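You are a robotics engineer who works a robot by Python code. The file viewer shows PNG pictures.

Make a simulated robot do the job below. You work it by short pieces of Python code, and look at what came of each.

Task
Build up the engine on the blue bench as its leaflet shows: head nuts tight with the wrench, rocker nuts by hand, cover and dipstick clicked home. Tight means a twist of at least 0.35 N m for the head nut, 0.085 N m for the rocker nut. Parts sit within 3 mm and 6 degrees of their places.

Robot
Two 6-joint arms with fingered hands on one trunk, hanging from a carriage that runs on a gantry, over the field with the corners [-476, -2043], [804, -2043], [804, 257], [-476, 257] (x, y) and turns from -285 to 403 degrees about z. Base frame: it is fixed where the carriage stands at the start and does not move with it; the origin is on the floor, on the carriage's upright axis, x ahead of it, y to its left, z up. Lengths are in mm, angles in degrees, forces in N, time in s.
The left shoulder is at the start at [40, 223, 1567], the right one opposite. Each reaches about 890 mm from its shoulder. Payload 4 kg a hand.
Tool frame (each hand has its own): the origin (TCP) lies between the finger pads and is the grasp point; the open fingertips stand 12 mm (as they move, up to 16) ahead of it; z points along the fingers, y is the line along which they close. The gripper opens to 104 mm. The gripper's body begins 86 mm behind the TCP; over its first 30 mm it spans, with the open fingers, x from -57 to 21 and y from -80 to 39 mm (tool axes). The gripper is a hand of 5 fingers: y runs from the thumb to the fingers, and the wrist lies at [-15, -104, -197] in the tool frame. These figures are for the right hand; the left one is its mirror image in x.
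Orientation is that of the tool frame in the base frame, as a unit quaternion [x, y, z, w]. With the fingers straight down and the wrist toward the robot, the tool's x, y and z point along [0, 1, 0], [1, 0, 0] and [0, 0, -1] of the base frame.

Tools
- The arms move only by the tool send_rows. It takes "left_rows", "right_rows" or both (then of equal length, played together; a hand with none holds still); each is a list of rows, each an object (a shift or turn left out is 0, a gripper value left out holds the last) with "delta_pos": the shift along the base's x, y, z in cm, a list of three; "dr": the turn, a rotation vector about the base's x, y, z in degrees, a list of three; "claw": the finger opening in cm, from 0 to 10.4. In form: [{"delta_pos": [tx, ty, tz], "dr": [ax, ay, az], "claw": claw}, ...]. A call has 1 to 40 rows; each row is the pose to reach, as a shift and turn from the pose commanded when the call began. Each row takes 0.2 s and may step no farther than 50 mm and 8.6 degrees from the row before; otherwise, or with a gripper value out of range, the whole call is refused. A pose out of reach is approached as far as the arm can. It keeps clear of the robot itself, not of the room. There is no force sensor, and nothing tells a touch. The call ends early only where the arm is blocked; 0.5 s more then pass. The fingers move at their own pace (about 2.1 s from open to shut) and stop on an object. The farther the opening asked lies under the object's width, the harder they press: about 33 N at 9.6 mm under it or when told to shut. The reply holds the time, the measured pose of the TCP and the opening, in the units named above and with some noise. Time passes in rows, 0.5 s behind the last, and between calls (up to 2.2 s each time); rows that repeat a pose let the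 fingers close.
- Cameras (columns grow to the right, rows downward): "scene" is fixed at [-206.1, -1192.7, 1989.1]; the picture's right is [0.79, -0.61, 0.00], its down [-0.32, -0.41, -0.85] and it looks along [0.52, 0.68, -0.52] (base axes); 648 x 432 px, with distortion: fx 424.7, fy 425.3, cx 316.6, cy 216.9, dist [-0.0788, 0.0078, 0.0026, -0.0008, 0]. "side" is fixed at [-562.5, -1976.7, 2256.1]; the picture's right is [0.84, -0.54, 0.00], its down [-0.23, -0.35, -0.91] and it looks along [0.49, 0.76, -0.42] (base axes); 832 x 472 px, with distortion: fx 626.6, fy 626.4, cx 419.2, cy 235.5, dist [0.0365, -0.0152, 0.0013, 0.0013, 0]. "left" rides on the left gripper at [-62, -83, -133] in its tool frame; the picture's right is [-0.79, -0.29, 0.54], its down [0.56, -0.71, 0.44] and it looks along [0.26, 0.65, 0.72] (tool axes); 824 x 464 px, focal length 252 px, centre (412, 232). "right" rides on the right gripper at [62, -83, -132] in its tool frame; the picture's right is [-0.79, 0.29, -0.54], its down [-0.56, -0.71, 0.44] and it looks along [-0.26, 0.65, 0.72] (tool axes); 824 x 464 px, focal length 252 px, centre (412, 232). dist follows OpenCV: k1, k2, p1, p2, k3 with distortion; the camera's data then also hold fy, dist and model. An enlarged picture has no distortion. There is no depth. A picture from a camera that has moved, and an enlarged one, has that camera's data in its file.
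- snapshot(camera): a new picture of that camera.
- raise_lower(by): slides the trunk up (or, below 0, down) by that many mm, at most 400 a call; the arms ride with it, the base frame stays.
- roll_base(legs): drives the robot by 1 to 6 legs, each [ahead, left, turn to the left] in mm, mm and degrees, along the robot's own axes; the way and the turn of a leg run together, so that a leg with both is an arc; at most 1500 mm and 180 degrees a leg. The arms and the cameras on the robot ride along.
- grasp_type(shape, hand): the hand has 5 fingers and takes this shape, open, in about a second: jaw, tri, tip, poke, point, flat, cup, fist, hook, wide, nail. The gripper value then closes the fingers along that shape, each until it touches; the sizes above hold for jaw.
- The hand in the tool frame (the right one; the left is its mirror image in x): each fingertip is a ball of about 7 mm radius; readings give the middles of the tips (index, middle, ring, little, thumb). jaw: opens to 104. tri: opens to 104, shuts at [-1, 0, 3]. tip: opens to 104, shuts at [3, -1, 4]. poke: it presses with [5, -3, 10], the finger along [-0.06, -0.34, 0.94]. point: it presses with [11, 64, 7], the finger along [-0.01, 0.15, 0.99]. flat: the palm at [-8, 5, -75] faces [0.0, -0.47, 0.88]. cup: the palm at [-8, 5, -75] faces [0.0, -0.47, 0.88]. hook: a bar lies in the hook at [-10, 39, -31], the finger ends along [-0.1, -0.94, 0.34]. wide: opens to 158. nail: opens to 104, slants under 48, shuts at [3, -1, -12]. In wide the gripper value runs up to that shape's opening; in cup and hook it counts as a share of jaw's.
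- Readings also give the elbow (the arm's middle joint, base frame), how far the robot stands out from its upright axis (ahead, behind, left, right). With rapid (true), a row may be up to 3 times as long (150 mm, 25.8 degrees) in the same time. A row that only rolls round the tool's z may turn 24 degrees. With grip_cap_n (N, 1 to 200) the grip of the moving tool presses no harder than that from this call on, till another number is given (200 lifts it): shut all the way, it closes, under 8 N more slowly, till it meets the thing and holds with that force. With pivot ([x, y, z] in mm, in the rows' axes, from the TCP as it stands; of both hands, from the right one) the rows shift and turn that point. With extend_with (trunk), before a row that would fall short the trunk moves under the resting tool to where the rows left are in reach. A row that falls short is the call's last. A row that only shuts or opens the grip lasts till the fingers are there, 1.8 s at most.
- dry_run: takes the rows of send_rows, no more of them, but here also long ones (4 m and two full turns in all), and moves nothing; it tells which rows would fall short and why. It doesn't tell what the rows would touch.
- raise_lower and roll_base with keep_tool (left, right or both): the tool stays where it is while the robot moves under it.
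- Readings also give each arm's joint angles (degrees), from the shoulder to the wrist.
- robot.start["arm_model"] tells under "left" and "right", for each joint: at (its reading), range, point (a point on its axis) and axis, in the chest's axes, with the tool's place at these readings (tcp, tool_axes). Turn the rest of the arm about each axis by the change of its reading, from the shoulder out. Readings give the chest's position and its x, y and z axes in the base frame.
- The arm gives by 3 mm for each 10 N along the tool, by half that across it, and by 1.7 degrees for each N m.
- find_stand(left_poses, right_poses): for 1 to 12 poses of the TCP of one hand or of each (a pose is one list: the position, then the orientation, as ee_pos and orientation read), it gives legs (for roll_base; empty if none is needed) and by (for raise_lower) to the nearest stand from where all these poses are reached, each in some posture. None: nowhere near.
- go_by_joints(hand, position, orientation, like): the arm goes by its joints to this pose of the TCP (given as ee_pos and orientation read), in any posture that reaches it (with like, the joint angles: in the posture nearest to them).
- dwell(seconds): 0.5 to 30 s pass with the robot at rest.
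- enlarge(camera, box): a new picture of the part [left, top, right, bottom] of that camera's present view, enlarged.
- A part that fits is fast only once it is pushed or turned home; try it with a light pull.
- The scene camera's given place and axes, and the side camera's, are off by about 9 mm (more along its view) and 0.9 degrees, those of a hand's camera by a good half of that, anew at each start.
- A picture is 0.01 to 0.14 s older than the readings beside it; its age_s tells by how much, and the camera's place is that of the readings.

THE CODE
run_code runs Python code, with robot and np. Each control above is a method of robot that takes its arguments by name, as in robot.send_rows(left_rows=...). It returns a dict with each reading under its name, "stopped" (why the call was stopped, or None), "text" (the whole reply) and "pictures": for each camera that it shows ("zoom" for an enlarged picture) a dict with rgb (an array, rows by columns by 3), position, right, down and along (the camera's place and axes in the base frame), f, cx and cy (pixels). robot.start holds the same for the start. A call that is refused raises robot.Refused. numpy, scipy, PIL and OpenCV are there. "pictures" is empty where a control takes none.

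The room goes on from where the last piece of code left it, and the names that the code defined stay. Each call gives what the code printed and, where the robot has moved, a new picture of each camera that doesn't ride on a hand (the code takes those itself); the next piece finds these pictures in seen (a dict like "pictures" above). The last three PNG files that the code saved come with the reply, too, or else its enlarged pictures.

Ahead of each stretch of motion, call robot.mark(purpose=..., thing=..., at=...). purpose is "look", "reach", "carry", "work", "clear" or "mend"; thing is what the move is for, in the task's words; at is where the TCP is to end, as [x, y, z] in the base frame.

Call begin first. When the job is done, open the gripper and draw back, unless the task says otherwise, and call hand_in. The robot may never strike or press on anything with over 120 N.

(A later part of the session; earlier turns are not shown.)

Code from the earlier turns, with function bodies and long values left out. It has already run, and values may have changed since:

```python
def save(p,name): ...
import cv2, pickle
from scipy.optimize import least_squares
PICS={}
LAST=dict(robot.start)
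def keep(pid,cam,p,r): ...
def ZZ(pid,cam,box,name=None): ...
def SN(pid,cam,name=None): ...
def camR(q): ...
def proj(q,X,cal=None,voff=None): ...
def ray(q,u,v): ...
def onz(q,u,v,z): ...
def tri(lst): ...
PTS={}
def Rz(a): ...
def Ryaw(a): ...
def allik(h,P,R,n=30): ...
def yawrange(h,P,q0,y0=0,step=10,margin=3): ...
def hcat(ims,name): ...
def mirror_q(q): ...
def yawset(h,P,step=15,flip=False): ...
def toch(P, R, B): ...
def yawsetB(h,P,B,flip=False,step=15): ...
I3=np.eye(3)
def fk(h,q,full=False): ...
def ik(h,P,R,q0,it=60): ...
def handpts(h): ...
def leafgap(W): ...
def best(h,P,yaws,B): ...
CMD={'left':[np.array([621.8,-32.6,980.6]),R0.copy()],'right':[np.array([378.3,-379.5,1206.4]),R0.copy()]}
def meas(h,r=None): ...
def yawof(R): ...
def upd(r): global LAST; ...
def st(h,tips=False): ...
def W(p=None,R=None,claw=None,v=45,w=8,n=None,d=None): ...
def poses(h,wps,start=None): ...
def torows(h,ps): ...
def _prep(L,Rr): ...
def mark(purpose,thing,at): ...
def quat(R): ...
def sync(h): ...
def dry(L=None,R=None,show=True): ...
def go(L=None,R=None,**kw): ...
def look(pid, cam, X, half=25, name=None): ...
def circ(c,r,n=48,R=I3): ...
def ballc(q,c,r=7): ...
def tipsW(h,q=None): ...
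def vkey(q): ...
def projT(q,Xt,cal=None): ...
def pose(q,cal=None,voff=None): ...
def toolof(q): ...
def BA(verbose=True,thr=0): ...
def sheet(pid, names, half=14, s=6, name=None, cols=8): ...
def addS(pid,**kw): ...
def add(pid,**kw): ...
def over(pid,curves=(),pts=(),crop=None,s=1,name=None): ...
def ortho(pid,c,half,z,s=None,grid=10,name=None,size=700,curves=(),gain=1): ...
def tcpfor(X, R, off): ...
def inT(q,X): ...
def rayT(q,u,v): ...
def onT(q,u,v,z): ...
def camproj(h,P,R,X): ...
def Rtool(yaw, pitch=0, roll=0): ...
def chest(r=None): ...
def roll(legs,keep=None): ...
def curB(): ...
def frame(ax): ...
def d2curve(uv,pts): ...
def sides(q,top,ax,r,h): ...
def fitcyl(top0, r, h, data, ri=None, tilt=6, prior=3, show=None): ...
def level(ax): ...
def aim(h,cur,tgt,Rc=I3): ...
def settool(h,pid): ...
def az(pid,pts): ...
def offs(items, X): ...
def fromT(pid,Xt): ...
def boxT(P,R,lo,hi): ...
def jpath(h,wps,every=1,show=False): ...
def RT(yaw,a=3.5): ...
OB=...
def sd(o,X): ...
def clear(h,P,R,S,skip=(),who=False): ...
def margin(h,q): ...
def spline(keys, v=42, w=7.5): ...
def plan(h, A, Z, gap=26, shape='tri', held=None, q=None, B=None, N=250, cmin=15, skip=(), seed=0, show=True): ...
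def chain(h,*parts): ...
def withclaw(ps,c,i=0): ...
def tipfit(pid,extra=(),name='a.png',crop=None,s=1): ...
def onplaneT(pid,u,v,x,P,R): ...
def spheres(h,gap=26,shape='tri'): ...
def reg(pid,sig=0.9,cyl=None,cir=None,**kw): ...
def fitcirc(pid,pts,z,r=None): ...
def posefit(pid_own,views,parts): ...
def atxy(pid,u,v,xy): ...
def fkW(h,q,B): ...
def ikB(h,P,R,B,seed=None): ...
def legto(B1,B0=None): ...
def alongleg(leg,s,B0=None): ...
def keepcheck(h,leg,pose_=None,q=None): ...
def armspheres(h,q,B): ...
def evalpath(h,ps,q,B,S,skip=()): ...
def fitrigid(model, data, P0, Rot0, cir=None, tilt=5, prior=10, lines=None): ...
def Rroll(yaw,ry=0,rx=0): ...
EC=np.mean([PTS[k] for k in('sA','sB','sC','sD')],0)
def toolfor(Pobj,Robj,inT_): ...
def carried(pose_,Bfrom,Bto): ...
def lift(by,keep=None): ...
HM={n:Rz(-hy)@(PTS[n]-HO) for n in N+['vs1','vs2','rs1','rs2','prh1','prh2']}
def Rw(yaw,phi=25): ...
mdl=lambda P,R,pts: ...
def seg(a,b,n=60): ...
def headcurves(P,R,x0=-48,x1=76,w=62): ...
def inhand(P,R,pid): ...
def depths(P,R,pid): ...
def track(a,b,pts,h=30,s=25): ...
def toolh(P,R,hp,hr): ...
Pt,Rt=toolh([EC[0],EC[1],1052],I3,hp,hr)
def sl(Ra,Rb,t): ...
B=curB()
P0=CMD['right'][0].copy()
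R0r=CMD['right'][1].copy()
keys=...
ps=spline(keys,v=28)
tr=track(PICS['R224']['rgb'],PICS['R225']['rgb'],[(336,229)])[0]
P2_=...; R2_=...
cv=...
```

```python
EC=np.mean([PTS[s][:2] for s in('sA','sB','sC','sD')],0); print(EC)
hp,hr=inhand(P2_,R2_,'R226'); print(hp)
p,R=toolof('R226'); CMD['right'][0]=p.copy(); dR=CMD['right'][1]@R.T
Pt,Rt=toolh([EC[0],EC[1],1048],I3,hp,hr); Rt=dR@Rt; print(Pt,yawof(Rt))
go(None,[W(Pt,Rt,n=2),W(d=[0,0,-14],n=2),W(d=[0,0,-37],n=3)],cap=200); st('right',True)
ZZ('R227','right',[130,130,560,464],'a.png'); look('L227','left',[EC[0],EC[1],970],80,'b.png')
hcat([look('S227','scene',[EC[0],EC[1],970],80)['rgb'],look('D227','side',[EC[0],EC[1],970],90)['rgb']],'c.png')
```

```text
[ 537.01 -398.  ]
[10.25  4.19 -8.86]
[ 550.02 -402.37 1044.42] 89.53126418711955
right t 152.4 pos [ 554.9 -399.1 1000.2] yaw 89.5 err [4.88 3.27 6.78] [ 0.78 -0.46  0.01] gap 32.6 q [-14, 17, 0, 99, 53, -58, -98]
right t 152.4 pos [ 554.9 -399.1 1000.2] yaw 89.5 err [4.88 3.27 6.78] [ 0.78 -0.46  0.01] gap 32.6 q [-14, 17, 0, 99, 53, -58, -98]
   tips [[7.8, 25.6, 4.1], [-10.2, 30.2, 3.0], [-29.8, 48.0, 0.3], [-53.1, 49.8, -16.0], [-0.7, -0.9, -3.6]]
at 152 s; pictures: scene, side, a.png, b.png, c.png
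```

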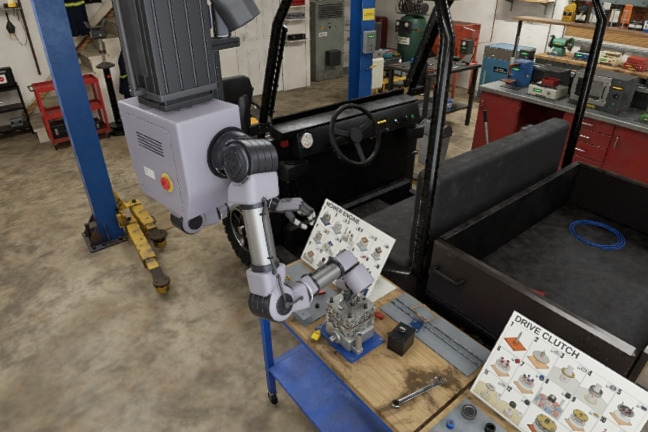

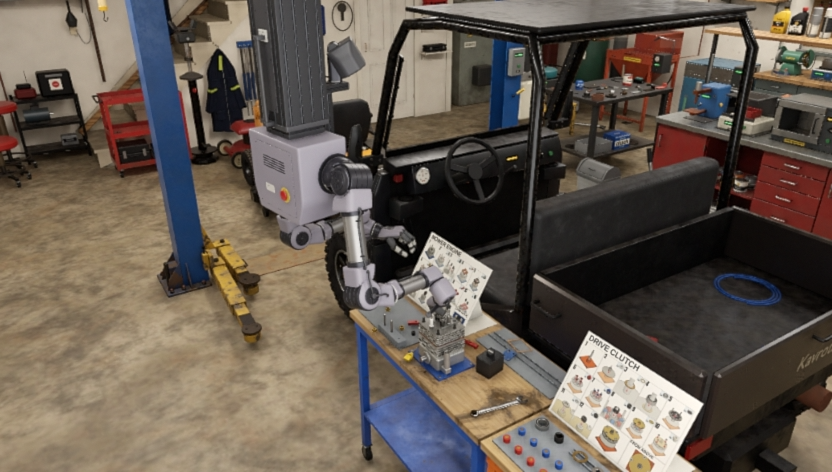

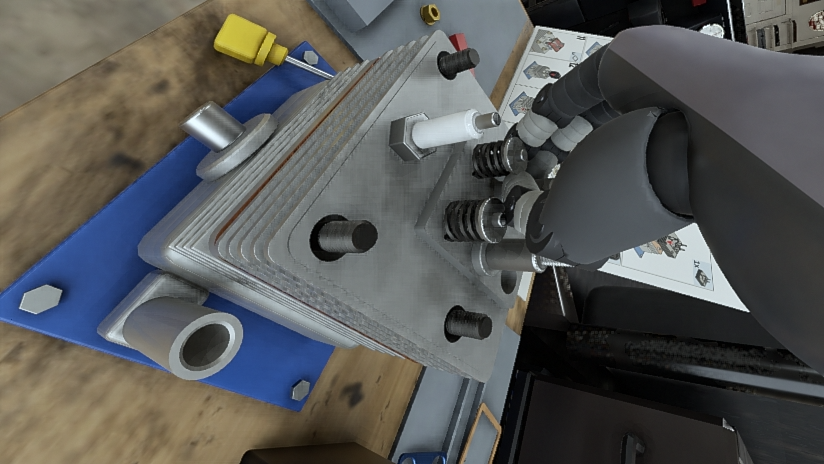

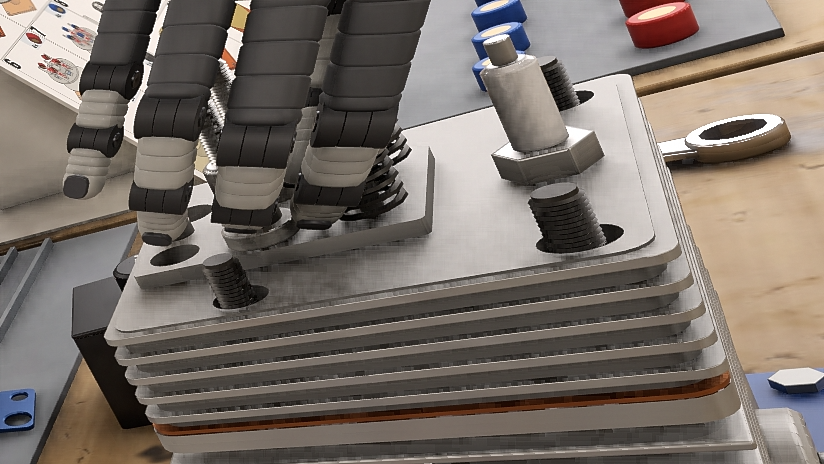

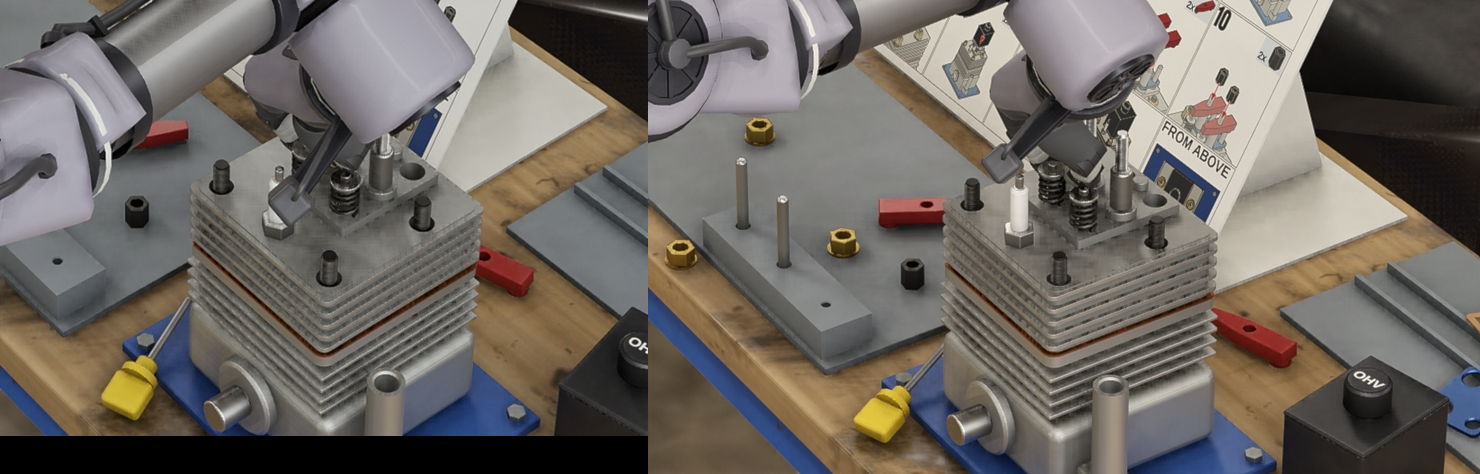

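```python
reg('R227',bFR=(41,299),bBR=(300.5,390),bFL=(310,57),tube=(206,345),sD=(364.5,236),sA=(472,58),sC=(485,327))
reg('L227',sA=(553,191),sB=(218,259))
P3_,R3_=fitrigid(HM,{'R227':dict(hdFR=(333,237.5),hdBR=(455,323),plug=(496,119)),'L227':dict(hdFL=(579,238),hdBL=(240.5,296.5),prh1=(174,255),plug=(497,39)),'S227':dict(prh2=(412,171)),'D227':dict(prh2=(1154-648,200),rs2=(1123-648,133))},[EC[0],EC[1],980],I3,prior=10,tilt=3)
depths(P3_,R3_,'R227')
cv=headcurves(P3_,R3_,-48,72,60)+[(circ(PTS[s],4.6,40),(255,0,0)) for s in('sA','sB','sC','sD')]
over('L227',cv,name='a.png'); over('R227',cv,[P3_+R3_@HM[n] for n in('vs1','vs2','rs1','rs2','plug')],name='b.png')
```

```text
R227 off [-1.71 -0.16  1.78] [-0.04  0.02 -0.02] res [-2.1  0.6 -0.3  0.8  0.4  0.2  1.3 -0.9 -0.  -0.3  0.5 -0.7 -0.3  0.2]
L227 off [-0.63  0.05 -1.13] [ 0.04  0.03 -0.02] res [-0.2 -0.2  0.7  0.5]
origin [ 536.38 -398.61  980.33] yaw 0.11 up [-0.1   0.06] res [-0.9 -0.1  0.2 -0.  -0.7 -0.3 -0.2 -0.5 -0.  -0.1  0.8  0.  -1.   0.5 -0.2 -0.3  0.3 -0.2 -1.3 -0.5]
  tip [14.3 27.  13.9]
  tip [30.  31.5 22.7]
  tip [46.8 49.1 33.6]
  tip [60.7 50.9 58.3]
  tip [18.2  0.5 24.7]
at 152 s; pictures: a.png, b.png
```

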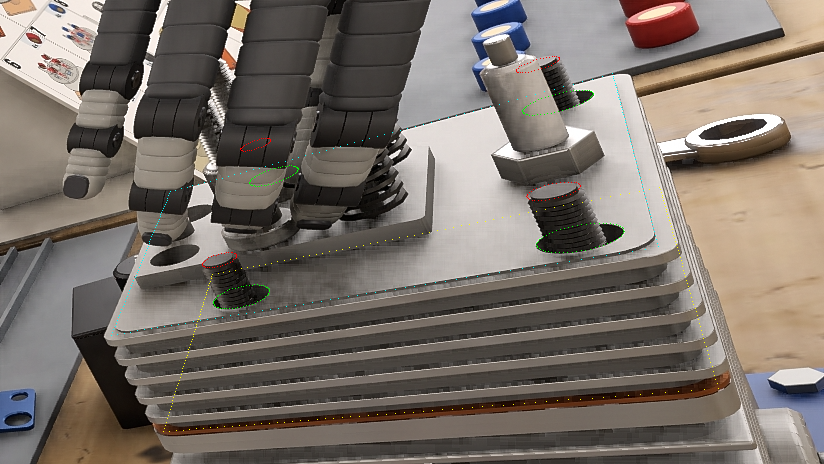

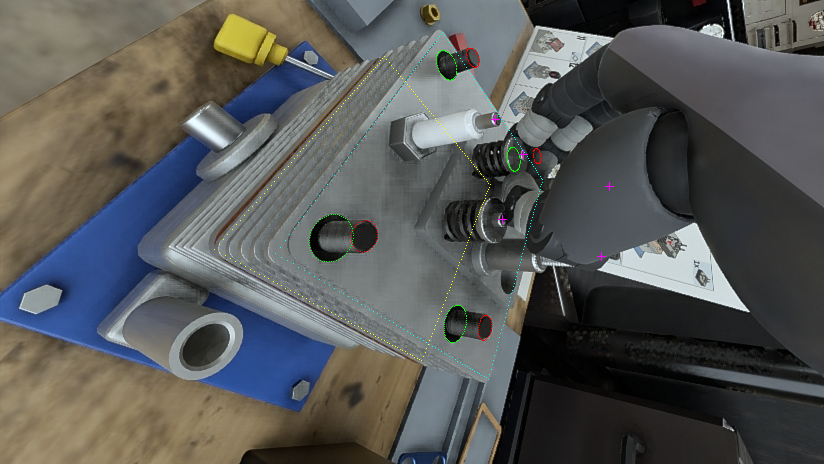

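```python
ZH=980.4; EH=np.array([EC[0],EC[1],ZH])
for k in('head','headtop','T_1'): OB.pop(k,None)
E=lambda x,y,z=0:EH+np.array([x,y,z],float)
OB['engine']=('b',(549,-398,903),(64,64,77.4),0)
OB['block']=('b',tuple(E(28,0,3)),(38,29,3),0)
for s,y in(('1',17),('2',-17)):
    OB['v'+s]=('c',tuple(E(2.9,y,5)),tuple(E(2.9,y,25)),9.5); OB['pd'+s]=('c',tuple(E(30.6,y,5)),tuple(E(30.6,y,34)),7); OB['rs'+s]=('c',tuple(E(30.6,y,30)),tuple(E(30.6,y,60)),4)
OB['plug']=('c',tuple(E(-33,0,5)),tuple(E(-33,0,40)),6); OB['plughex']=('c',tuple(E(-33,0,-2)),tuple(E(-33,0,-1)),11)
ST={'A':E(-36,48),'B':E(36,48),'C':E(36,-48),'D':E(-36,-48)}
yaws=np.arange(-150,151,15)
print('yaw   ',' '.join('%4d'%y for y in yaws))
for h in('right','left'):
  for s in 'ABCD':
    for gap in(14,26):
      S=spheres(h,gap,'tri')
      print(h[0],s,gap,' '.join('%4d'%clear(h,ST[s]+[0,0,13],RT(y),S,skip=('s'+s,'engine')) for y in yaws))
```

```text
yaw    -150 -135 -120 -105  -90  -75  -60  -45  -30  -15    0   15   30   45   60   75   90  105  120  135  150
r A 14   18   12    4    0    3    0    0    2    0    2    3    4    9   10   12    4    0    1    7    4    4
r A 26   17   12    3   -1    1    0    0    1    0    0    3    4    9   10   11    2   -2    0    5    0    1
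r B 14   -1   -5  -13   -8   -9  -11   -4   -7   -9   -5   -7   -7    0    0   -5  -12  -10   -2    0    1    4
r B 26   -3   -4  -12   -8  -10  -11   -4   -7   -9   -5   -7   -7   -1   -4   -5  -13  -10   -5   -5   -2    1
r C 14   -8   -2    0   -2  -10  -12   -5    0    2    6    3    0   -1   -3   -3  -10  -10   -7  -13   -6   -7
r C 26   -8   -2   -5   -5  -10  -13   -5   -4   -1    4    3    0   -3   -3   -3  -10  -11   -7  -13   -5   -7
r D 14    4    4    7    1    0    4   12   18   13   10    7    3    4    4    1    0    3    0    3    0    2
r D 26    1    0    5    0   -2    2   11   20   15    9    4    1    1    1    0   -1    1   -1    2    0    2
l A 14    2    0    3    0    3    0    1    4    4    3    7   10   13   18   12    4    0    1    7    4    4
l A 26    2    0    2   -1    1   -1    0    1    1    1    4    9   15   20   11    2   -2    0    5    0    1
l B 14   -7   -6  -13   -7  -10  -10   -3   -3   -1    0    3    6    2    0   -5  -12  -10   -2    0   -2   -8
l B 26   -7   -5  -13   -7  -11  -10   -3   -3   -3    0    3    4   -1   -4   -5  -13  -10   -5   -5   -2   -8
l C 14    4    1    0   -2  -10  -12   -5    0    0   -7   -7   -5   -9   -7   -4  -11   -9   -8  -13   -5   -1
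l C 26    1   -2   -5   -5  -10  -13   -5   -4   -1   -7   -7   -5   -9   -7   -4  -11  -10   -8  -12   -4   -3
l D 14    4    4    7    1    0    4   12   10    9    4    3    2    0    2    0    0    3    0    4   12   18
l D 26    1    0    5    0   -2    2   11   10    9    4    3    0    0    1    0    0    1   -1    3   12   17
at 152 s; pictures: none, as the robot has not moved
```

```python
yaws=np.arange(-90,121,15)
def tab(h,P,B,yaws=yaws): return ' '.join('%4d'%ikB(h,np.array(P,float),RT(y),B)[0] for y in yaws)
print('yaw        ',' '.join('%4d'%y for y in yaws))
for B_ in (curB(),[30,-250,10,1560],[60,-250,30,1560],[20,-200,0,1560]):
    print(np.round(B_))
    for s in 'CD': print('right',s,'   ',tab('right',ST[s]+[0,0,15],B_))
    for n in('N3','N4','N2'): print('right',n,'  ',tab('right',PTS[n],B_))
OB['K1']=('c',(571,-141,831),(622,-170,831),9); OB['B1']=('c',(544,-212,828),(544,-212,835),7); OB['B2']=('c',(596,-231,828),(596,-231,835),7)
for h in('right','left'):
  for n in('N1','N2','N3','N4'):
    print('clear',h[0],n,' ',' '.join('%4d'%clear(h,PTS[n]+[0,0,1],RT(y),spheres(h,30,'tri'),skip=('bench',)) for y in yaws))
```

```text
yaw          -90  -75  -60  -45  -30  -15    0   15   30   45   60   75   90  105  120
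[ 130. -192.   10. 1609.]
right C        6    6    7    8   11   14   18   24   29   33   32   31   30   19   11
right D        3    3    4    6    9   13   17   23   29   33   30   30   30   22   11
right N3     -99  -99  -99  -99  -99  -99  -99    2  -99   -1    2  -99  -99  -99  -99
right N4     -99  -99  -99  -99  -99  -99  -99   -3  -99  -99   -7   -5   -2  -99  -99
right N2     -99  -99  -99  -99  -99  -99  -99  -99  -99  -99  -99  -99  -99  -99  -99
[  30 -250   10 1560]
right C        6    5    4    5    6    9   12   17   22   26   29   31   24   17   13
right D        1    0    0    0    2    6   10   15   21   26   29   31   24   14    5
right N3     -99  -99  -99  -99  -99  -99  -99  -99  -99  -99  -99  -99  -99  -99  -99
right N4     -99  -99  -99  -99  -99  -99  -99  -99   -2  -99  -99  -99  -99  -99  -99
right N2     -99  -99  -99  -99  -99  -99  -99  -99  -99  -99  -99  -99  -99  -99  -99
[  60 -250   30 1560]
right C        8   17   19   20   23   27   32   28   24   22   19   17   18   19   22
right D        7   13   13   15   18   22   27   24   20   18   19   16   15   17   19
right N3     -99  -99  -99  -99   -5    0    1    3    1    4    7   11   14   10  -99
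right N4     -99  -99  -99  -99  -99   -7   -6   -4   -2   -6   -4    0    2    4    6
right N2     -99  -99  -99  -99  -99  -99  -99  -99  -99  -99  -99  -99  -99  -99  -99
[  20 -200    0 1560]
right C        5    3    3    4    5    7   11   15   19   23   25   27   15  -99  -99
right D        0    0    0    0    1    4    9   14   18   23   25   27   18   11    6
right N3     -99  -99  -99  -99  -99  -99  -99  -99  -99  -99  -99  -99  -99  -99  -99
right N4     -99  -99  -99  -99  -99  -99  -99  -99  -99  -99  -99  -99  -99  -99  -99
right N2     -99  -99  -99  -99  -99  -99  -99  -99  -99  -99  -99  -99  -99  -99  -99
clear r N1    113  108  104  101   98   97   98   97   98  100   96   98   93   90   99
clear r N2     73   70   66   66   70   72   77   78   70   68   70   59   53   59   76
clear r N3     -2    3    4    6    1    0   -1    0    1    6   10   15   21   13    6
clear r N4      1   -6  -12  -12  -12  -12  -12  -10   -5   -5   -6   -9    0    0   -7
clear l N1    101   98   99  100   98   97   98   97   89   93  100   96  101   97   83
clear l N2     74   79   87   96   95   86   66   54   55   68   69   69   74   81   75
clear l N3     17   19   13    6    1    0   -1    0    1    6    9    3    4    5    2
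clear l N4     -5   -7  -12  -12  -12  -12  -12  -10   -3    2    7   12    9    0   -7
at 152 s; pictures: none, as the robot has not moved
```

```python
import time
def worst(B,jobs,floor=-50):
    w=99
    for h,opts in jobs:
        m=-99
        for P,R in opts:
            m=max(m,ikB(h,np.array(P,float),R,B)[0])
            if m>=w: break
        w=min(w,m)
        if w<floor: return w
    return w
def search(jobs,B0,sig=(60,60,15,50),n=120,seed=0,pen=0.0,T=50):
    rng=np.random.default_rng(seed); b=np.array(B0,float); B0=np.array(curB(),float); f=lambda B,w:w-pen*(np.linalg.norm(B[:2]-B0[:2])+3*abs(B[2]-B0[2]))
    wb=worst(b,jobs,-200); t0=time.time()
    for i in range(n):
        c=b+rng.normal(size=4)*np.array(sig)*(1-.8*i/n); c[3]=min(c[3],1620); w=worst(c,jobs,wb-5)
        if f(c,w)>f(b,wb): b,wb=c,w
        if time.time()-t0>T: break
    return b.round(0),wb,i
JR=[('right',[(PTS['N3'],RT(y)) for y in(90,75)]),('right',[(ST['D']+[0,0,12],RT(-70))]),('right',[(ST['C']+[0,0,12],RT(-50))]),('right',[(ST['D']+[0,0,60],RT(60))]),('right',[(ST['C']+[0,0,60],RT(55))])]
t0=time.time(); print(search(JR+[('right',[(PTS['N2'],RT(y)) for y in(90,60,30)])],[60,-150,40,1540],T=40),time.time()-t0)
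print(search(JR+[('right',[(PTS['N4'],RT(y)) for y in(100,)])],[60,-200,40,1540],T=40))
```

```text
(array([  89.,   84.,    1., 1527.]), np.float64(11.7), 119) 10.749285697937012
(array([  32., -215.,   31., 1596.]), np.float64(11.7), 119)
at 152 s; pictures: none, as the robot has not moved
```

```python
for h in('right','left'):
    print(h,[(y,)+clear(h,PTS['N4']+[0,0,1],RT(y),spheres(h,28,'tri'),skip=('bench',),who=True) for y in (-135,-120,-105,-90,45,60,75,85,95,100,105,110)])
JL=[('left',[(ST['A']+[0,0,12],RT(-60))]),('left',[(ST['B']+[0,0,12],RT(-50))]),('left',[(ST['A']+[0,0,60],RT(70))]),('left',[(ST['B']+[0,0,60],RT(50))]),('left',[(PTS['N1'],RT(y)) for y in(0,40,-40)])]
print(search(JL+[('left',[(PTS['N2'],RT(y)) for y in(0,40,-40)])],[60,-450,-20,1540],T=30))
print(search(JL+[('left',[(PTS['N4'],RT(y)) for y in(70,)])],[60,-450,-20,1540],T=30))
```

```text
right [(-135, np.float64(7.0), 'holder'), (-120, np.float64(11.5), 'holder'), (-105, np.float64(7.9), 'holder'), (-90, np.float64(1.2), 'holder'), (45, np.float64(-5.8), 'P1'), (60, np.float64(-6.2), 'P1'), (75, np.float64(-9.2), 'P1'), (85, np.float64(-2.7), 'P1'), (95, np.float64(4.1), 'P1'), (100, np.float64(3.5), 'holder'), (105, np.float64(0.8), 'holder'), (110, np.float64(-1.9), 'holder')]
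left [(-135, np.float64(-9.3), 'P1'), (-120, np.float64(-6.3), 'P1'), (-105, np.float64(-5.7), 'P1'), (-90, np.float64(-5.2), 'P1'), (45, np.float64(1.5), 'holder'), (60, np.float64(6.6), 'holder'), (75, np.float64(11.3), 'holder'), (85, np.float64(11.8), 'holder'), (95, np.float64(6.3), 'holder'), (100, np.float64(3.5), 'holder'), (105, np.float64(0.8), 'holder'), (110, np.float64(-1.9), 'holder')]
(array([ -20., -363.,  -38., 1542.]), np.float64(6.3), 119)
(array([ -20., -363.,  -38., 1542.]), np.float64(6.3), 119)
at 152 s; pictures: none, as the robot has not moved
```

```python
zc=curB()[3]
print('yaw        ',' '.join('%4d'%y for y in yaws))
for B_ in ([32,-215,31,zc],[40,-190,32,zc],[50,-200,38,zc]):
    print(np.round(B_))
    for s in 'CD': print('right',s,'   ',tab('right',ST[s]+[0,0,15],B_)); print('right',s,'+60',tab('right',ST[s]+[0,0,60],B_))
    for n in('N3','N4'): print('right',n,'  ',tab('right',PTS[n],B_)); print('right',n,'+99',tab('right',PTS[n]+[0,0,100],B_))
```

```text
yaw          -90  -75  -60  -45  -30  -15    0   15   30   45   60   75   90  105  120
[  32. -215.   31. 1609.]
right C       18   23   24   26   29   32   24   17   16   19   20   19   20   22   21
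right C +60   10   19   26   28   31   32   29   23   18   18   15   14   16   18   20
right D       15   20   20   22   25   29   23   15   11   13   19   17   18   19   21
right D +60    8   17   22   24   27   29   26   20   14   11   14   11   12   14   17
right N3     -99  -99  -99  -99  -99  -99  -99   -4  -99    1   12  -99  -99  -99  -99
right N3 +99  -99  -99    0    0    0    0    1    2    4    7   12   15   18   20   21
right N4     -99  -99  -99  -99  -99  -99  -99    0   -1  -99    4    8    8  -99  -99
right N4 +99  -99  -99  -99  -99  -99  -10   -8   -6   -6   -4   -1    2    5    7    9
[  40. -190.   32. 1609.]
right C       18   26   28   30   33   32   21   13   11   14   17   16   18   19   21
right C +60   10   19   28   33   32   29   26   18   12   11   11   11   13   15   17
right D       15   23   24   26   29   28   20   10    6    7   14   14   15   17   19
right D +60    8   17   26   28   28   24   20   15    6    4    6    7    8   11   13
right N3     -99  -99  -99  -99  -99  -99    1    1  -99    3   15  -99  -99  -99  -99
right N3 +99  -99    2    0    0    0    0    2    4    6   10   14   18   21   22   23
right N4     -99  -99  -99  -99  -99  -99    2    5   -3   -7    5    9   12  -99  -99
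right N4 +99   -5  -99  -99  -99  -99   -8   -7   -5   -5   -2    1    5    8    9   10
[  50. -200.   38. 1609.]
right C       15   23   31   33   32   30   20    8    2    4   12   12   13   15   17
right C +60    7   16   25   32   29   25   21   13    2    0    3    5    7    9   12
right D       13   22   26   28   25   21   18    6   -5   -1    2   11   11   13   14
right D +60    5   15   25   26   21   16   12    9   -1  -99   -7    1    3    5    8
right N3     -99  -99  -99  -99  -99    2   10    3  -99    1   13   22  -99  -99  -99
right N3 +99    5    3    2    1    1    2    4    6    9   12   17   21   24   25   26
right N4     -99  -99  -99  -99  -99   -4    2    5    0  -99    6    9   13   15  -99
right N4 +99   -4   -6   -8   -9   -9   -7   -6   -4   -3   -1    2    7   10   12   13
at 152 s; pictures: none, as the robot has not moved
```

```python
one=lambda h,P,y:(h,[(np.array(P,float),RT(y))])
JR=[one('right',PTS['N3']-[0,0,10],85),one('right',PTS['N4']-[0,0,10],97),one('right',PTS['N4']+[0,0,100],97),one('right',ST['D']+[0,0,12],-70),one('right',ST['C']+[0,0,12],-50)]+[one('right',ST[s]+[0,0,40],y) for s in'CD' for y in(30,55)]
for sd_ in(0,1): print(search(JR,[32,-215,31,1570],n=200,T=40,seed=sd_))
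JR2=[one('right',PTS['N3']-[0,0,10],85),one('right',PTS['N3']+[0,0,100],85),one('right',ST['D']+[0,0,12],-70),one('right',ST['C']+[0,0,12],-50)]+[one('right',ST[s]+[0,0,40],y) for s in'CD' for y in(30,55)]
print(search(JR2,[32,-215,31,1570],n=200,T=40))
```

```text
(array([  41., -120.,   21., 1558.]), np.float64(7.4), 199)
(array([   8., -242.,   35., 1559.]), np.float64(7.6), 199)
(array([   5., -283.,   33., 1538.]), np.float64(14.8), 199)
at 152 s; pictures: none, as the robot has not moved
```

```python
print('yaw        ',' '.join('%4d'%y for y in yaws))
for B_ in ([41,-120,21,1558],[8,-242,35,1559],[20,-180,28,1560]):
    print(np.round(B_))
    for s in 'CD': print('right',s,'   ',tab('right',ST[s]+[0,0,15],B_)); print('right',s,'+60',tab('right',ST[s]+[0,0,60],B_))
    for n in('N3','N4'): print('right',n,'  ',tab('right',PTS[n],B_)); print('right',n,'+99',tab('right',PTS[n]+[0,0,100],B_))
    print(ikB('right',PTS['N4'],RT(97),B_),ikB('right',PTS['N4']+[0,0,100],RT(97),B_),ikB('right',ST['D']+[0,0,40],RT(45),B_),ikB('right',ST['D']+[0,0,12],RT(-70),B_))
```

```text
yaw          -90  -75  -60  -45  -30  -15    0   15   30   45   60   75   90  105  120
[  41 -120   21 1558]
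right C       17   25   29   32   32   29   26   22   19   16   16   17   19   20   10
right C +60   10   18   27   33   30   26   22   18   14   11   10   12   15   17    7
right D       14   23   27   31   33   29   24   16   13   13   11   12   14   16   16
right D +60    6   16   26   31   29   25   20   15    9    5    2    4    7   11   15
right N3     -99  -99  -99    2    2    4    5    3    7   12   15   18   21  -99  -99
right N3 +99   -1   -3   -4   -4   -4   -2    0    1    5   10   14   17   20   21   20
right N4     -99  -99   -6   -6   -6   -4   -1    0   -2    1    4    7    9   10   11
right N4 +99  -99  -99  -99  -99  -99  -99  -99  -99   -8   -4    0    4    6    7    8
(np.float64(10.3), array([  6.,  -4.,   0.,  59.,  41., -61., -95.])) (np.float64(7.4), array([ -3.,  -6.,   0.,  89.,  35., -78., -82.])) (np.float64(9.5), array([-39.,  58.,   0., 105.,  66., -21., -23.])) (np.float64(26.4), array([-13.,  13.,   0.,  93., -28., -84.,  98.]))
[   8 -242   35 1559]
right C        8   16   25   30   33   31   28   24   18   16   14   13   14   16   19
right C +60    1    9   18   27   32   28   24   19   15   11    7    6    8   11   15
right D        5   14   23   25   28   30   26   23   14   11   12   10   11   12   15
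right D +60   -2    6   16   27   27   26   22   18   15    6    2    0    1    5    9
right N3     -99  -99  -99  -99  -12    6    7    8    2   10   15   19   18  -99  -99
right N3 +99  -99    2    0    0    0    0    0    2    5    9   13   18   21   23   23
right N4     -99  -99  -99  -99  -99   -2   -1    0    1    0    3    6   10   12  -99
right N4 +99   -4  -99  -99  -99  -99  -99  -99   -9   -8   -5   -1    3    6    9   10
(np.float64(11.4), array([ 13.,  -3.,   0.,  50.,  43., -50., -86.])) (np.float64(7.8), array([  2.,  -6.,   0.,  82.,  32., -68., -71.])) (np.float64(9.2), array([-45.,  49.,   0., 109.,  25., -19.,  18.])) (np.float64(17.9), array([-13.,  10.,   0.,  94., -29., -93., 108.]))
[  20 -180   28 1560]
right C       13   21   28   31   33   30   27   22   19   16   14   15   17   19   15
right C +60    5   14   23   32   31   27   23   19   14   10    8    9   12   15   14
right D        9   19   25   28   32   31   27   19   13   12   11   11   12   15   17
right D +60    2   11   21   30   28   27   22   18   11    5    2    2    5    8   12
right N3     -99  -99  -99  -99    4    5    7    4    5   11   15   19   20  -99  -99
right N3 +99    2    0   -1   -2   -2   -1    0    2    5    9   14   18   20   22   22
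right N4     -99  -99  -99  -99   -4   -3   -2    0    0    0    3    7    9   11   13
right N4 +99  -99  -99  -99  -99  -99  -99  -99  -99   -8   -5    0    3    6    8    9
(np.float64(10.9), array([ 10.,  -4.,   0.,  54.,  42., -55., -91.])) (np.float64(7.4), array([  0.,  -6.,   0.,  85.,  34., -73., -76.])) (np.float64(9.0), array([-42.,  54.,   0., 107.,  45., -19.,  -2.])) (np.float64(22.8), array([-13.,  12.,   0.,  93., -28., -88., 103.]))
at 152 s; pictures: none, as the robot has not moved
```

```python
BR1=[41,-120,21,1558]
sync('right') if False else None
P0=CMD['right'][0].copy(); R0r=CMD['right'][1].copy(); print(P0)
Pz=np.array([560,-372,1092.])
ps=[(P0+[0,0,8],R0r,58),(P0+[0,0,26],R0r,58)]+withclaw(spline([(P0+[0,0,26],R0r),(P0+[0,0,66],R0r),(Pz+[-5,-18,-8],sl(R0r,RT(75),.5)),(Pz,RT(75))]),58)
for p,R,c in ps: print(p.round(0),c)
print(carried((Pz,RT(75)),curB(),BR1)[0], legto(BR1))
mark('clear','head',Pz.tolist())
go(None,ps,cap=15); st('right',True)
ZZ('R228','right',[180,200,560,464],'a.png'); look('L228','left',E(0,0,10),80,'b.png')
hcat([look('S228','scene',E(0,0,0),80)['rgb'],look('D228','side',E(0,0,0),90)['rgb']],'c.png')
```

```text
[ 550.02 -402.37  993.42]
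[ 550. -402. 1001.] 58
[ 550. -402. 1019.] 58
[ 550. -402. 1060.] 58
[ 552. -398. 1075.] None
[ 555. -390. 1084.] None
[ 558. -382. 1090.] None
[ 560. -372. 1092.] None
[ 497.16 -214.81 1040.8 ] [-66.5575709506781, 93.75886864638329, 10.93294077171204]
right t 154.4 pos [ 559.5 -373.2 1090.2] yaw 74.9 err [-0.5 -1.2 -1.8] [-0.03  0.   -0.06] gap 60.0 q [-6, 20, 0, 109, 54, -80, -58]
right t 154.4 pos [ 559.5 -373.2 1090.2] yaw 74.9 err [-0.5 -1.2 -1.8] [-0.03  0.   -0.06] gap 60.0 q [-6, 20, 0, 109, 54, -80, -58]
   tips [[8.2, 35.8, 3.7], [-9.8, 37.7, 3.3], [-30.6, 52.7, -0.2], [-54.9, 54.8, -18.2], [-0.3, -37.2, 3.3]]
at 154 s; pictures: scene, side, a.png, b.png, c.png
```

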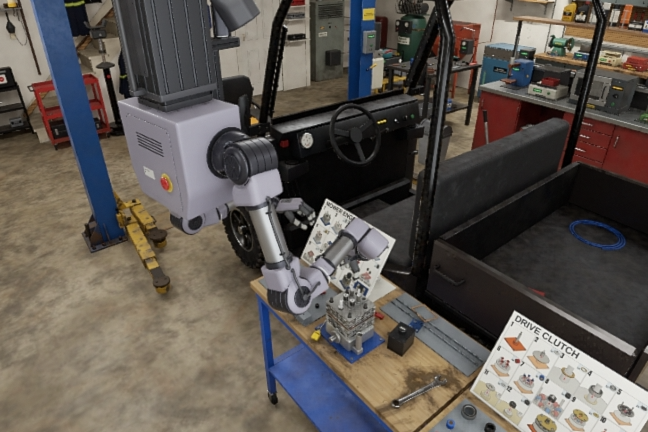

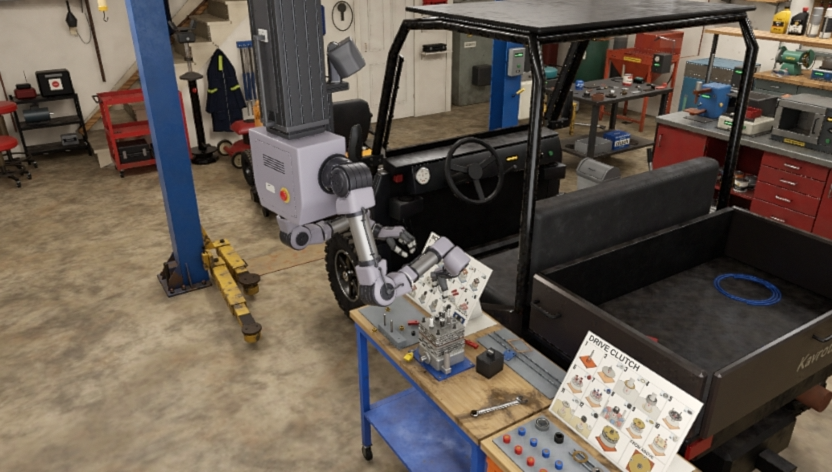

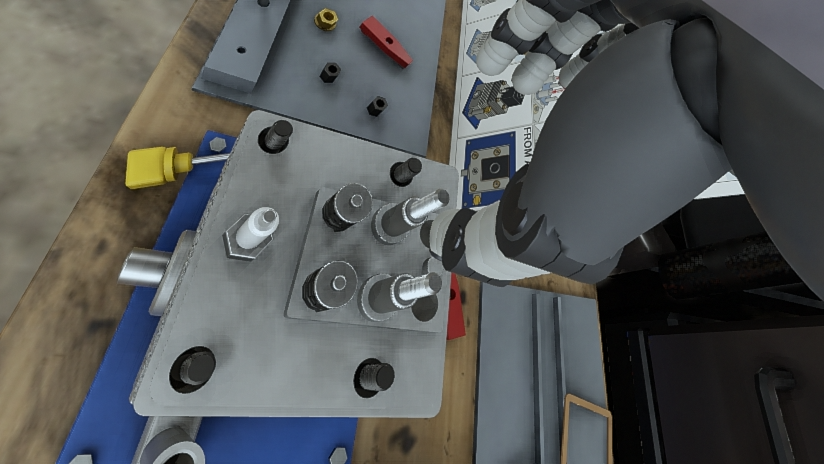

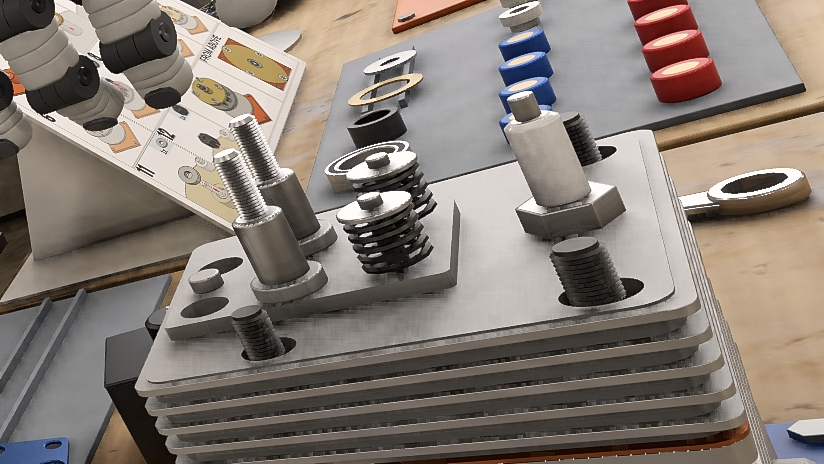

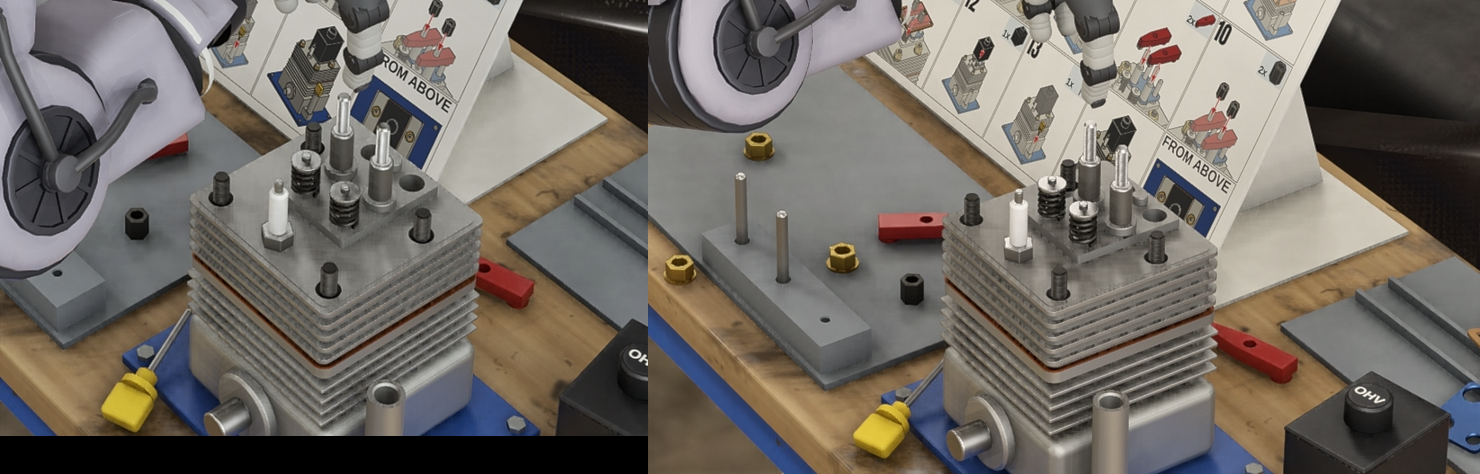

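```python
ZZ('R229','right',[290,285,410,385],'a.png')
add('R228',sA=(282.5,129.5),sB=(413,165.5),sC=(384.5,378),sD=(201.5,366),bFL=(218,144),bBR=(339,456),Ev1=(356,201),Ev2=(339,283),Er1=(443,197),Er2=(434.5,282),Eplug=(269,216),N3=(326,17),B1=(333,68),B2=(380,102),K1=(389.5,41))
add('L228',sA=(574,245),sB=(247,312.5),Ev1=(370.5,197),Ev2=(377.5,157),Er1=(225,153),Er2=(240,118),Eplug=(521,97),Eh1=(204.5,306.5),Eh2=(227,265),Epin=(204.5,275))
add('S228',sA=(221,177),sD=(328.5,266.5),sC=(422.5,213),Ev1=(306,154.5),Ev2=(345,186),Er1=(343.5,96),Er2=(383.5,126),Eplug=(279,183),Eh2=(411.5,182.5))
add('D228',sA=(973-648,197),sD=(1059-648,270),sC=(1157-648,235),Ev1=(1051.5-648,178),Ev2=(1083-648,203),Er1=(1091-648,123),Er2=(1123-648,147),Eplug=(1018-648,191),Eh2=(1154.5-648,215.5),Epin=(1141-648,195))
```

```text
at 154 s; pictures: a.png
```

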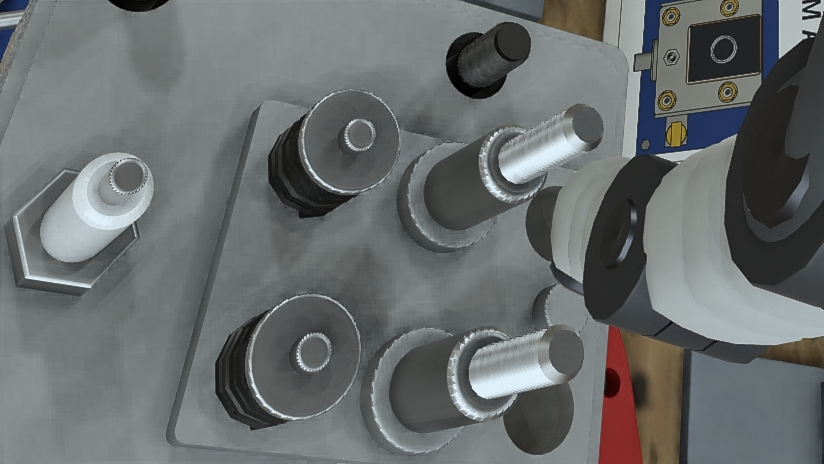

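```python
add('R229',Ev1=(359.5,134),Ev2=(313.5,351.5),Er1=(587,126),Er2=(565,352),Eplug=(128,175),Eh2=(538.5,413),sB=(513.5,41))
BA(['sA','sB','sC','sD','Ev1','Ev2','Er1','Er2','Eplug','Eh2','Epin','N3','B1','B2','K1'],thr=2.5)
mark('reach','head nut',(PTS['N3']).tolist())
roll([legto(BR1)])
lift(1558-curB()[3])
upd(robot.grasp_type(shape='tri',hand='right'))
st('right',True)
SN('R230','right','a.png'); look('R231','right',PTS['N3'],25,'b.png'); SN('L230','left','c.png')
```

```text
scene [  0.61   3.49 -21.47] [ 0.26 -0.07  0.41]
side [ 0.49  6.1  -9.44] [-0.5  -0.01 -0.08]
left [1.22 0.02 8.84] [ 0.56 -0.22 -0.03]
right [-0.83  1.99  0.13] [-0.46  0.11  0.12]
B1 [ 543.12 -212.19  842.75] []
B2 [ 595.39 -231.18  842.62] []
Eh2 [ 592.74 -416.61  987.02] [('L228', 5.4)]
Epin [ 594.23 -399.59  991.89] []
Eplug [ 503.15 -398.47 1025.7 ] []
Er1 [ 567.26 -381.9  1044.27] []
Er2 [ 567.22 -415.78 1044.31] []
Ev1 [ 539.07 -381.62 1013.66] []
Ev2 [ 539.1  -415.71 1013.72] []
K1 [ 591.98 -153.72  840.11] [('C2', 3.0)]
N3 [ 525.24 -152.15  838.07] []
sA [ 501.24 -350.53  996.36] []
sB [ 572.98 -350.17  996.53] []
sC [ 573.06 -446.28  996.4 ] [('L63', 3.5)]
sD [ 501.14 -445.81  996.23] []
vs1 [ 502.65 -584.34  897.83] [('C4', 4.3)]
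left t 156.2 pos [ 488.1   90.6 1118.7] yaw -33.4 err [ 0.98 -0.22  0.4 ] [ 0.03 -0.03  0.04] gap 21.6 q [2, -3, 0, 93, 69, -61, -73]
right t 156.2 pos [ 498.9 -214.7 1090. ] yaw 86.1 err [ 1.49 -0.27 -1.4 ] [ 0.18  0.23 -0.02] gap 58.1 q [-6, 20, 0, 109, 54, -80, -58]
chest [  40.7 -121.  1607. ] 21.19
left t 157.4 pos [ 488.8   89.9 1069.5] yaw -33.3 err [ 1.68 -0.92 -2.7 ] [-0.06 -0.08  0.02] gap 21.6 q [2, -3, 0, 92, 69, -61, -74]
right t 157.4 pos [ 498.8 -215.  1042.5] yaw 86.1 err [ 1.39 -0.57 -2.8 ] [ 0.18  0.23 -0.02] gap 57.8 q [-6, 20, 0, 108, 54, -80, -59]
right t 158.3 pos [ 498.8 -215.  1042.4] yaw 86.1 err [ 1.39 -0.57 -2.9 ] [ 0.18  0.23 -0.02] gap 98.3 q [-6, 20, 0, 108, 54, -80, -59]
   tips [[11.0, 57.7, 3.1], [-10.0, 58.9, 4.4], [-25.6, -7.0, -52.8], [-42.1, -10.3, -55.8], [0.0, -58.9, 1.4]]
at 158 s; pictures: scene, side, a.png, b.png, c.png
```

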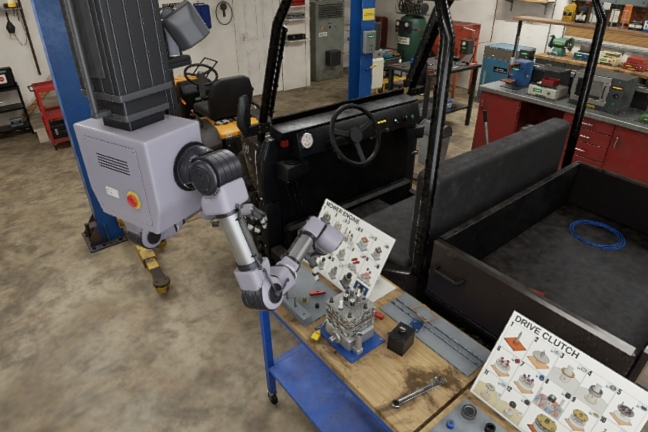

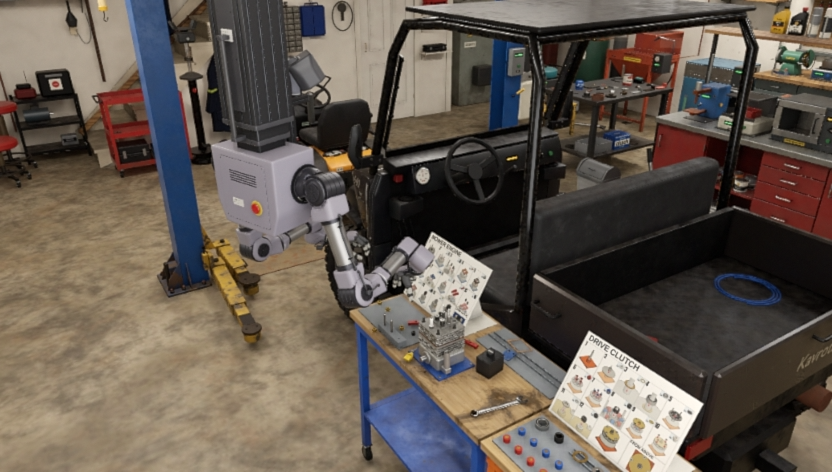

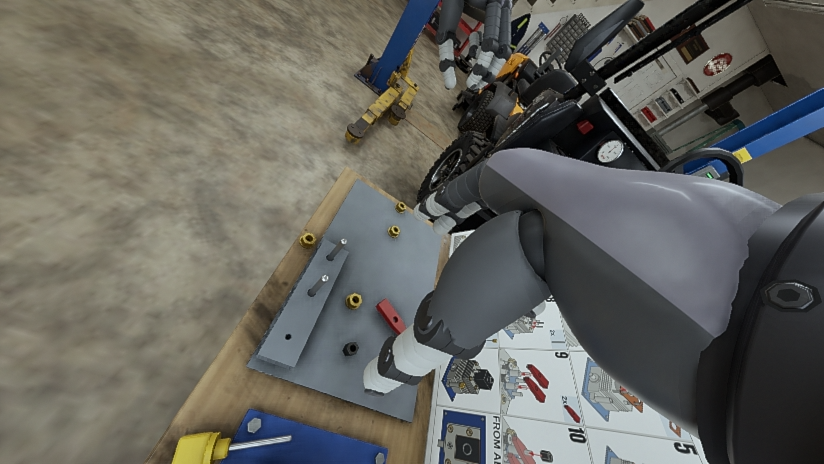

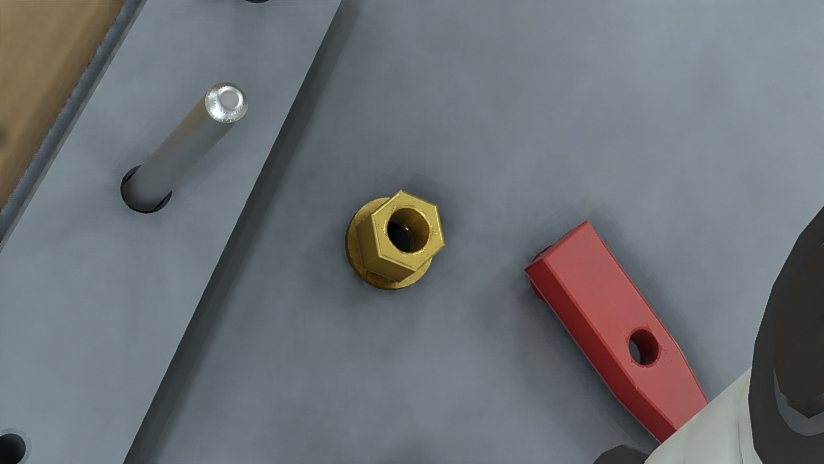

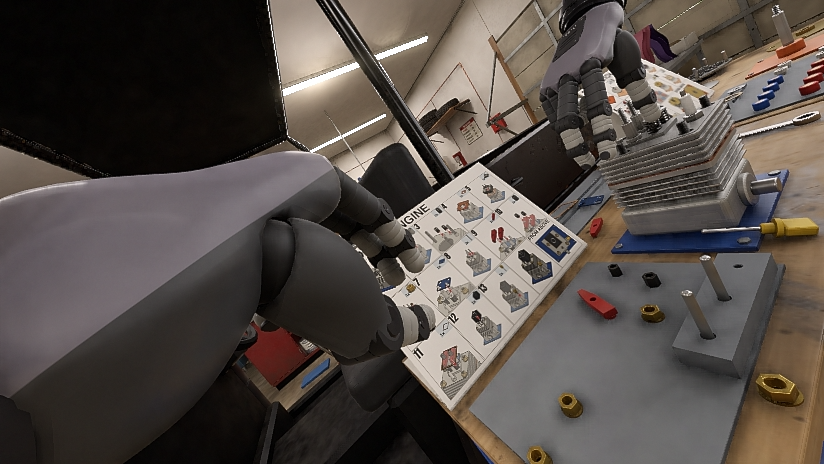

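```python
look('L231','left',PTS['N3'],25,'a.png'); ZZ('L232','left',[385,160,600,340],'b.png'); ZZ('R232','right',[420,335,640,464],'c.png')
```

```text
at 158 s; pictures: a.png, b.png, c.png
```

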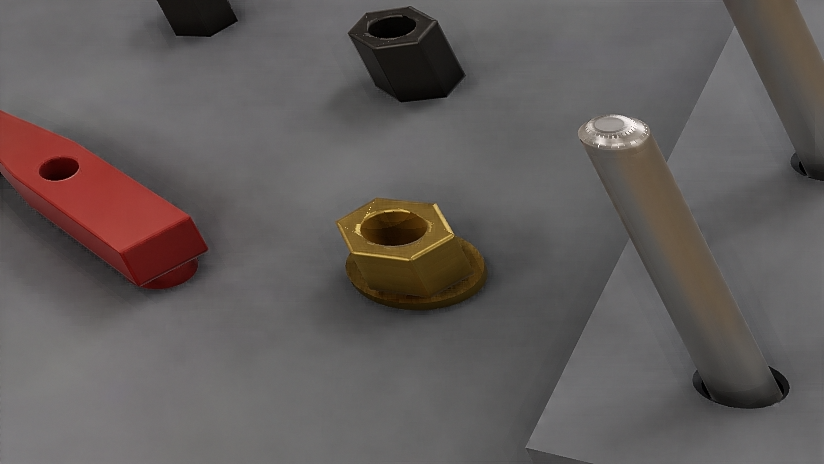

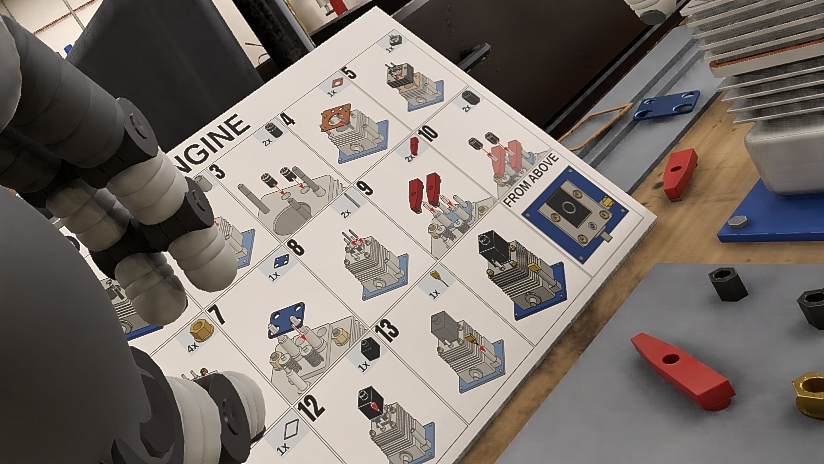

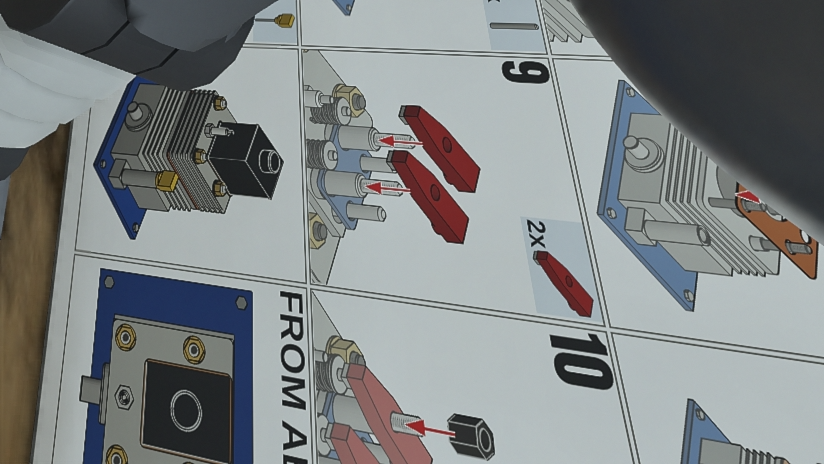

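```python
def fithex(c0,data,r=None,az0=None,tilt=1.0,show=True,cir=None,zprior=3,cen=None):
    # data {pid:[corner pixels of the top face]}; cir {pid:[(dz,r,pts)]}
    best=None
    for a0 in ([az0] if az0 is not None else (0,20,40)):
        def T(x): return np.array(c0)+x[:3],cv2.Rodrigues(np.array([x[4],x[5],0.]))[0]@Rz(a0+x[3]),(r or 9.8)+(0 if r else x[6])
        def res(x):
            c,R,rr=T(x); K=c+np.array([[rr*np.cos(k*np.pi/3),rr*np.sin(k*np.pi/3),0] for k in range(6)])@R.T; out=[x[:2]/10,[x[2]/zprior],x[4:6]/np.radians(tilt),[x[6]/2]]
            for pid,pts in data.items():
                U=proj(pid,K)
                for u in pts:
                    d=U-np.array(u)-.5; out.append(d[np.argmin(np.linalg.norm(d,axis=1))]/1.5)
            for pid,l in (cir or {}).items():
                for dz,r_,pts in l: out.append(d2curve(proj(pid,circ(c+R[:,2]*dz,r_,90,R)),np.array(pts)+.5)/1.5)
            for pid,u in (cen or {}).items(): out.append((proj(pid,c)-np.array(u)-.5)/1.2)
            return np.concatenate(out)
        s=least_squares(res,np.zeros(7),x_scale=[1,1,1,5,.02,.02,1],loss='soft_l1')
        if best is None or s.cost<best[0]: best=(s.cost,T(s.x),s.fun[6:])
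    c,R,rr=best[1]; az=np.degrees(np.arctan2(R[1,0],R[0,0]))%60
    if show: print('centre',c.round(2),'az %.1f'%az,'up',np.degrees(R[:2,2]).round(1),'r %.2f'%rr,'res',best[2].round(1))
    return c,R,rr
def hexcurve(c,R,r,dz=0):
    K=[c+R@np.array([r*np.cos(k*np.pi/3),r*np.sin(k*np.pi/3),dz]) for k in range(7)]; return np.vstack([seg(K[i],K[i+1],14) for i in range(6)])
reg('R231',P2=(227,100),K1=(643,347)); reg('L231',P1=(611,123),K1=(59,168),B1=(392,26))
c,R,rr=fithex(PTS['N3'],{'R231':[(401,190),(436,206),(444,244),(415,270),(380,253),(371,215)],'L231':[(377,197),(436,204),(454,236),(411,260),(353,253),(335,221)]})
hcat([over(p,[hexcurve(c,R,rr),(circ(c-[0,0,11],11.2,60),(255,0,0)),(circ(c-[0,0,13],11.2,60),(0,255,255))],crop=(300,170,520,330),s=3) for p in('R231','L231')],'a.png')
```

```text
R231 off [ 0.68 -0.56 -0.04] [ 0.01 -0.06  0.03] res [-0.4  1.3  0.8 -1.5]
L231 off [-2.11  0.14 -0.91] [-0.03 -0.01 -0.04] res [ 0.2  3.7  0.4 -0.4 -0.5 -1.7]
centre [ 525.58 -152.11  837.33] az 3.2 up [-0.4  0.6] r 9.63 res [-0.3  0.1  0.1 -0.5  0.2  0.3  0.9 -0.2 -0.4  1.1  0.4 -0.5  0.4  0.7 -0.  -0.   0.1 -0.5 -0.1  0.  -0.8 -0.4  1.1  0.4]
at 158 s; pictures: a.png
```

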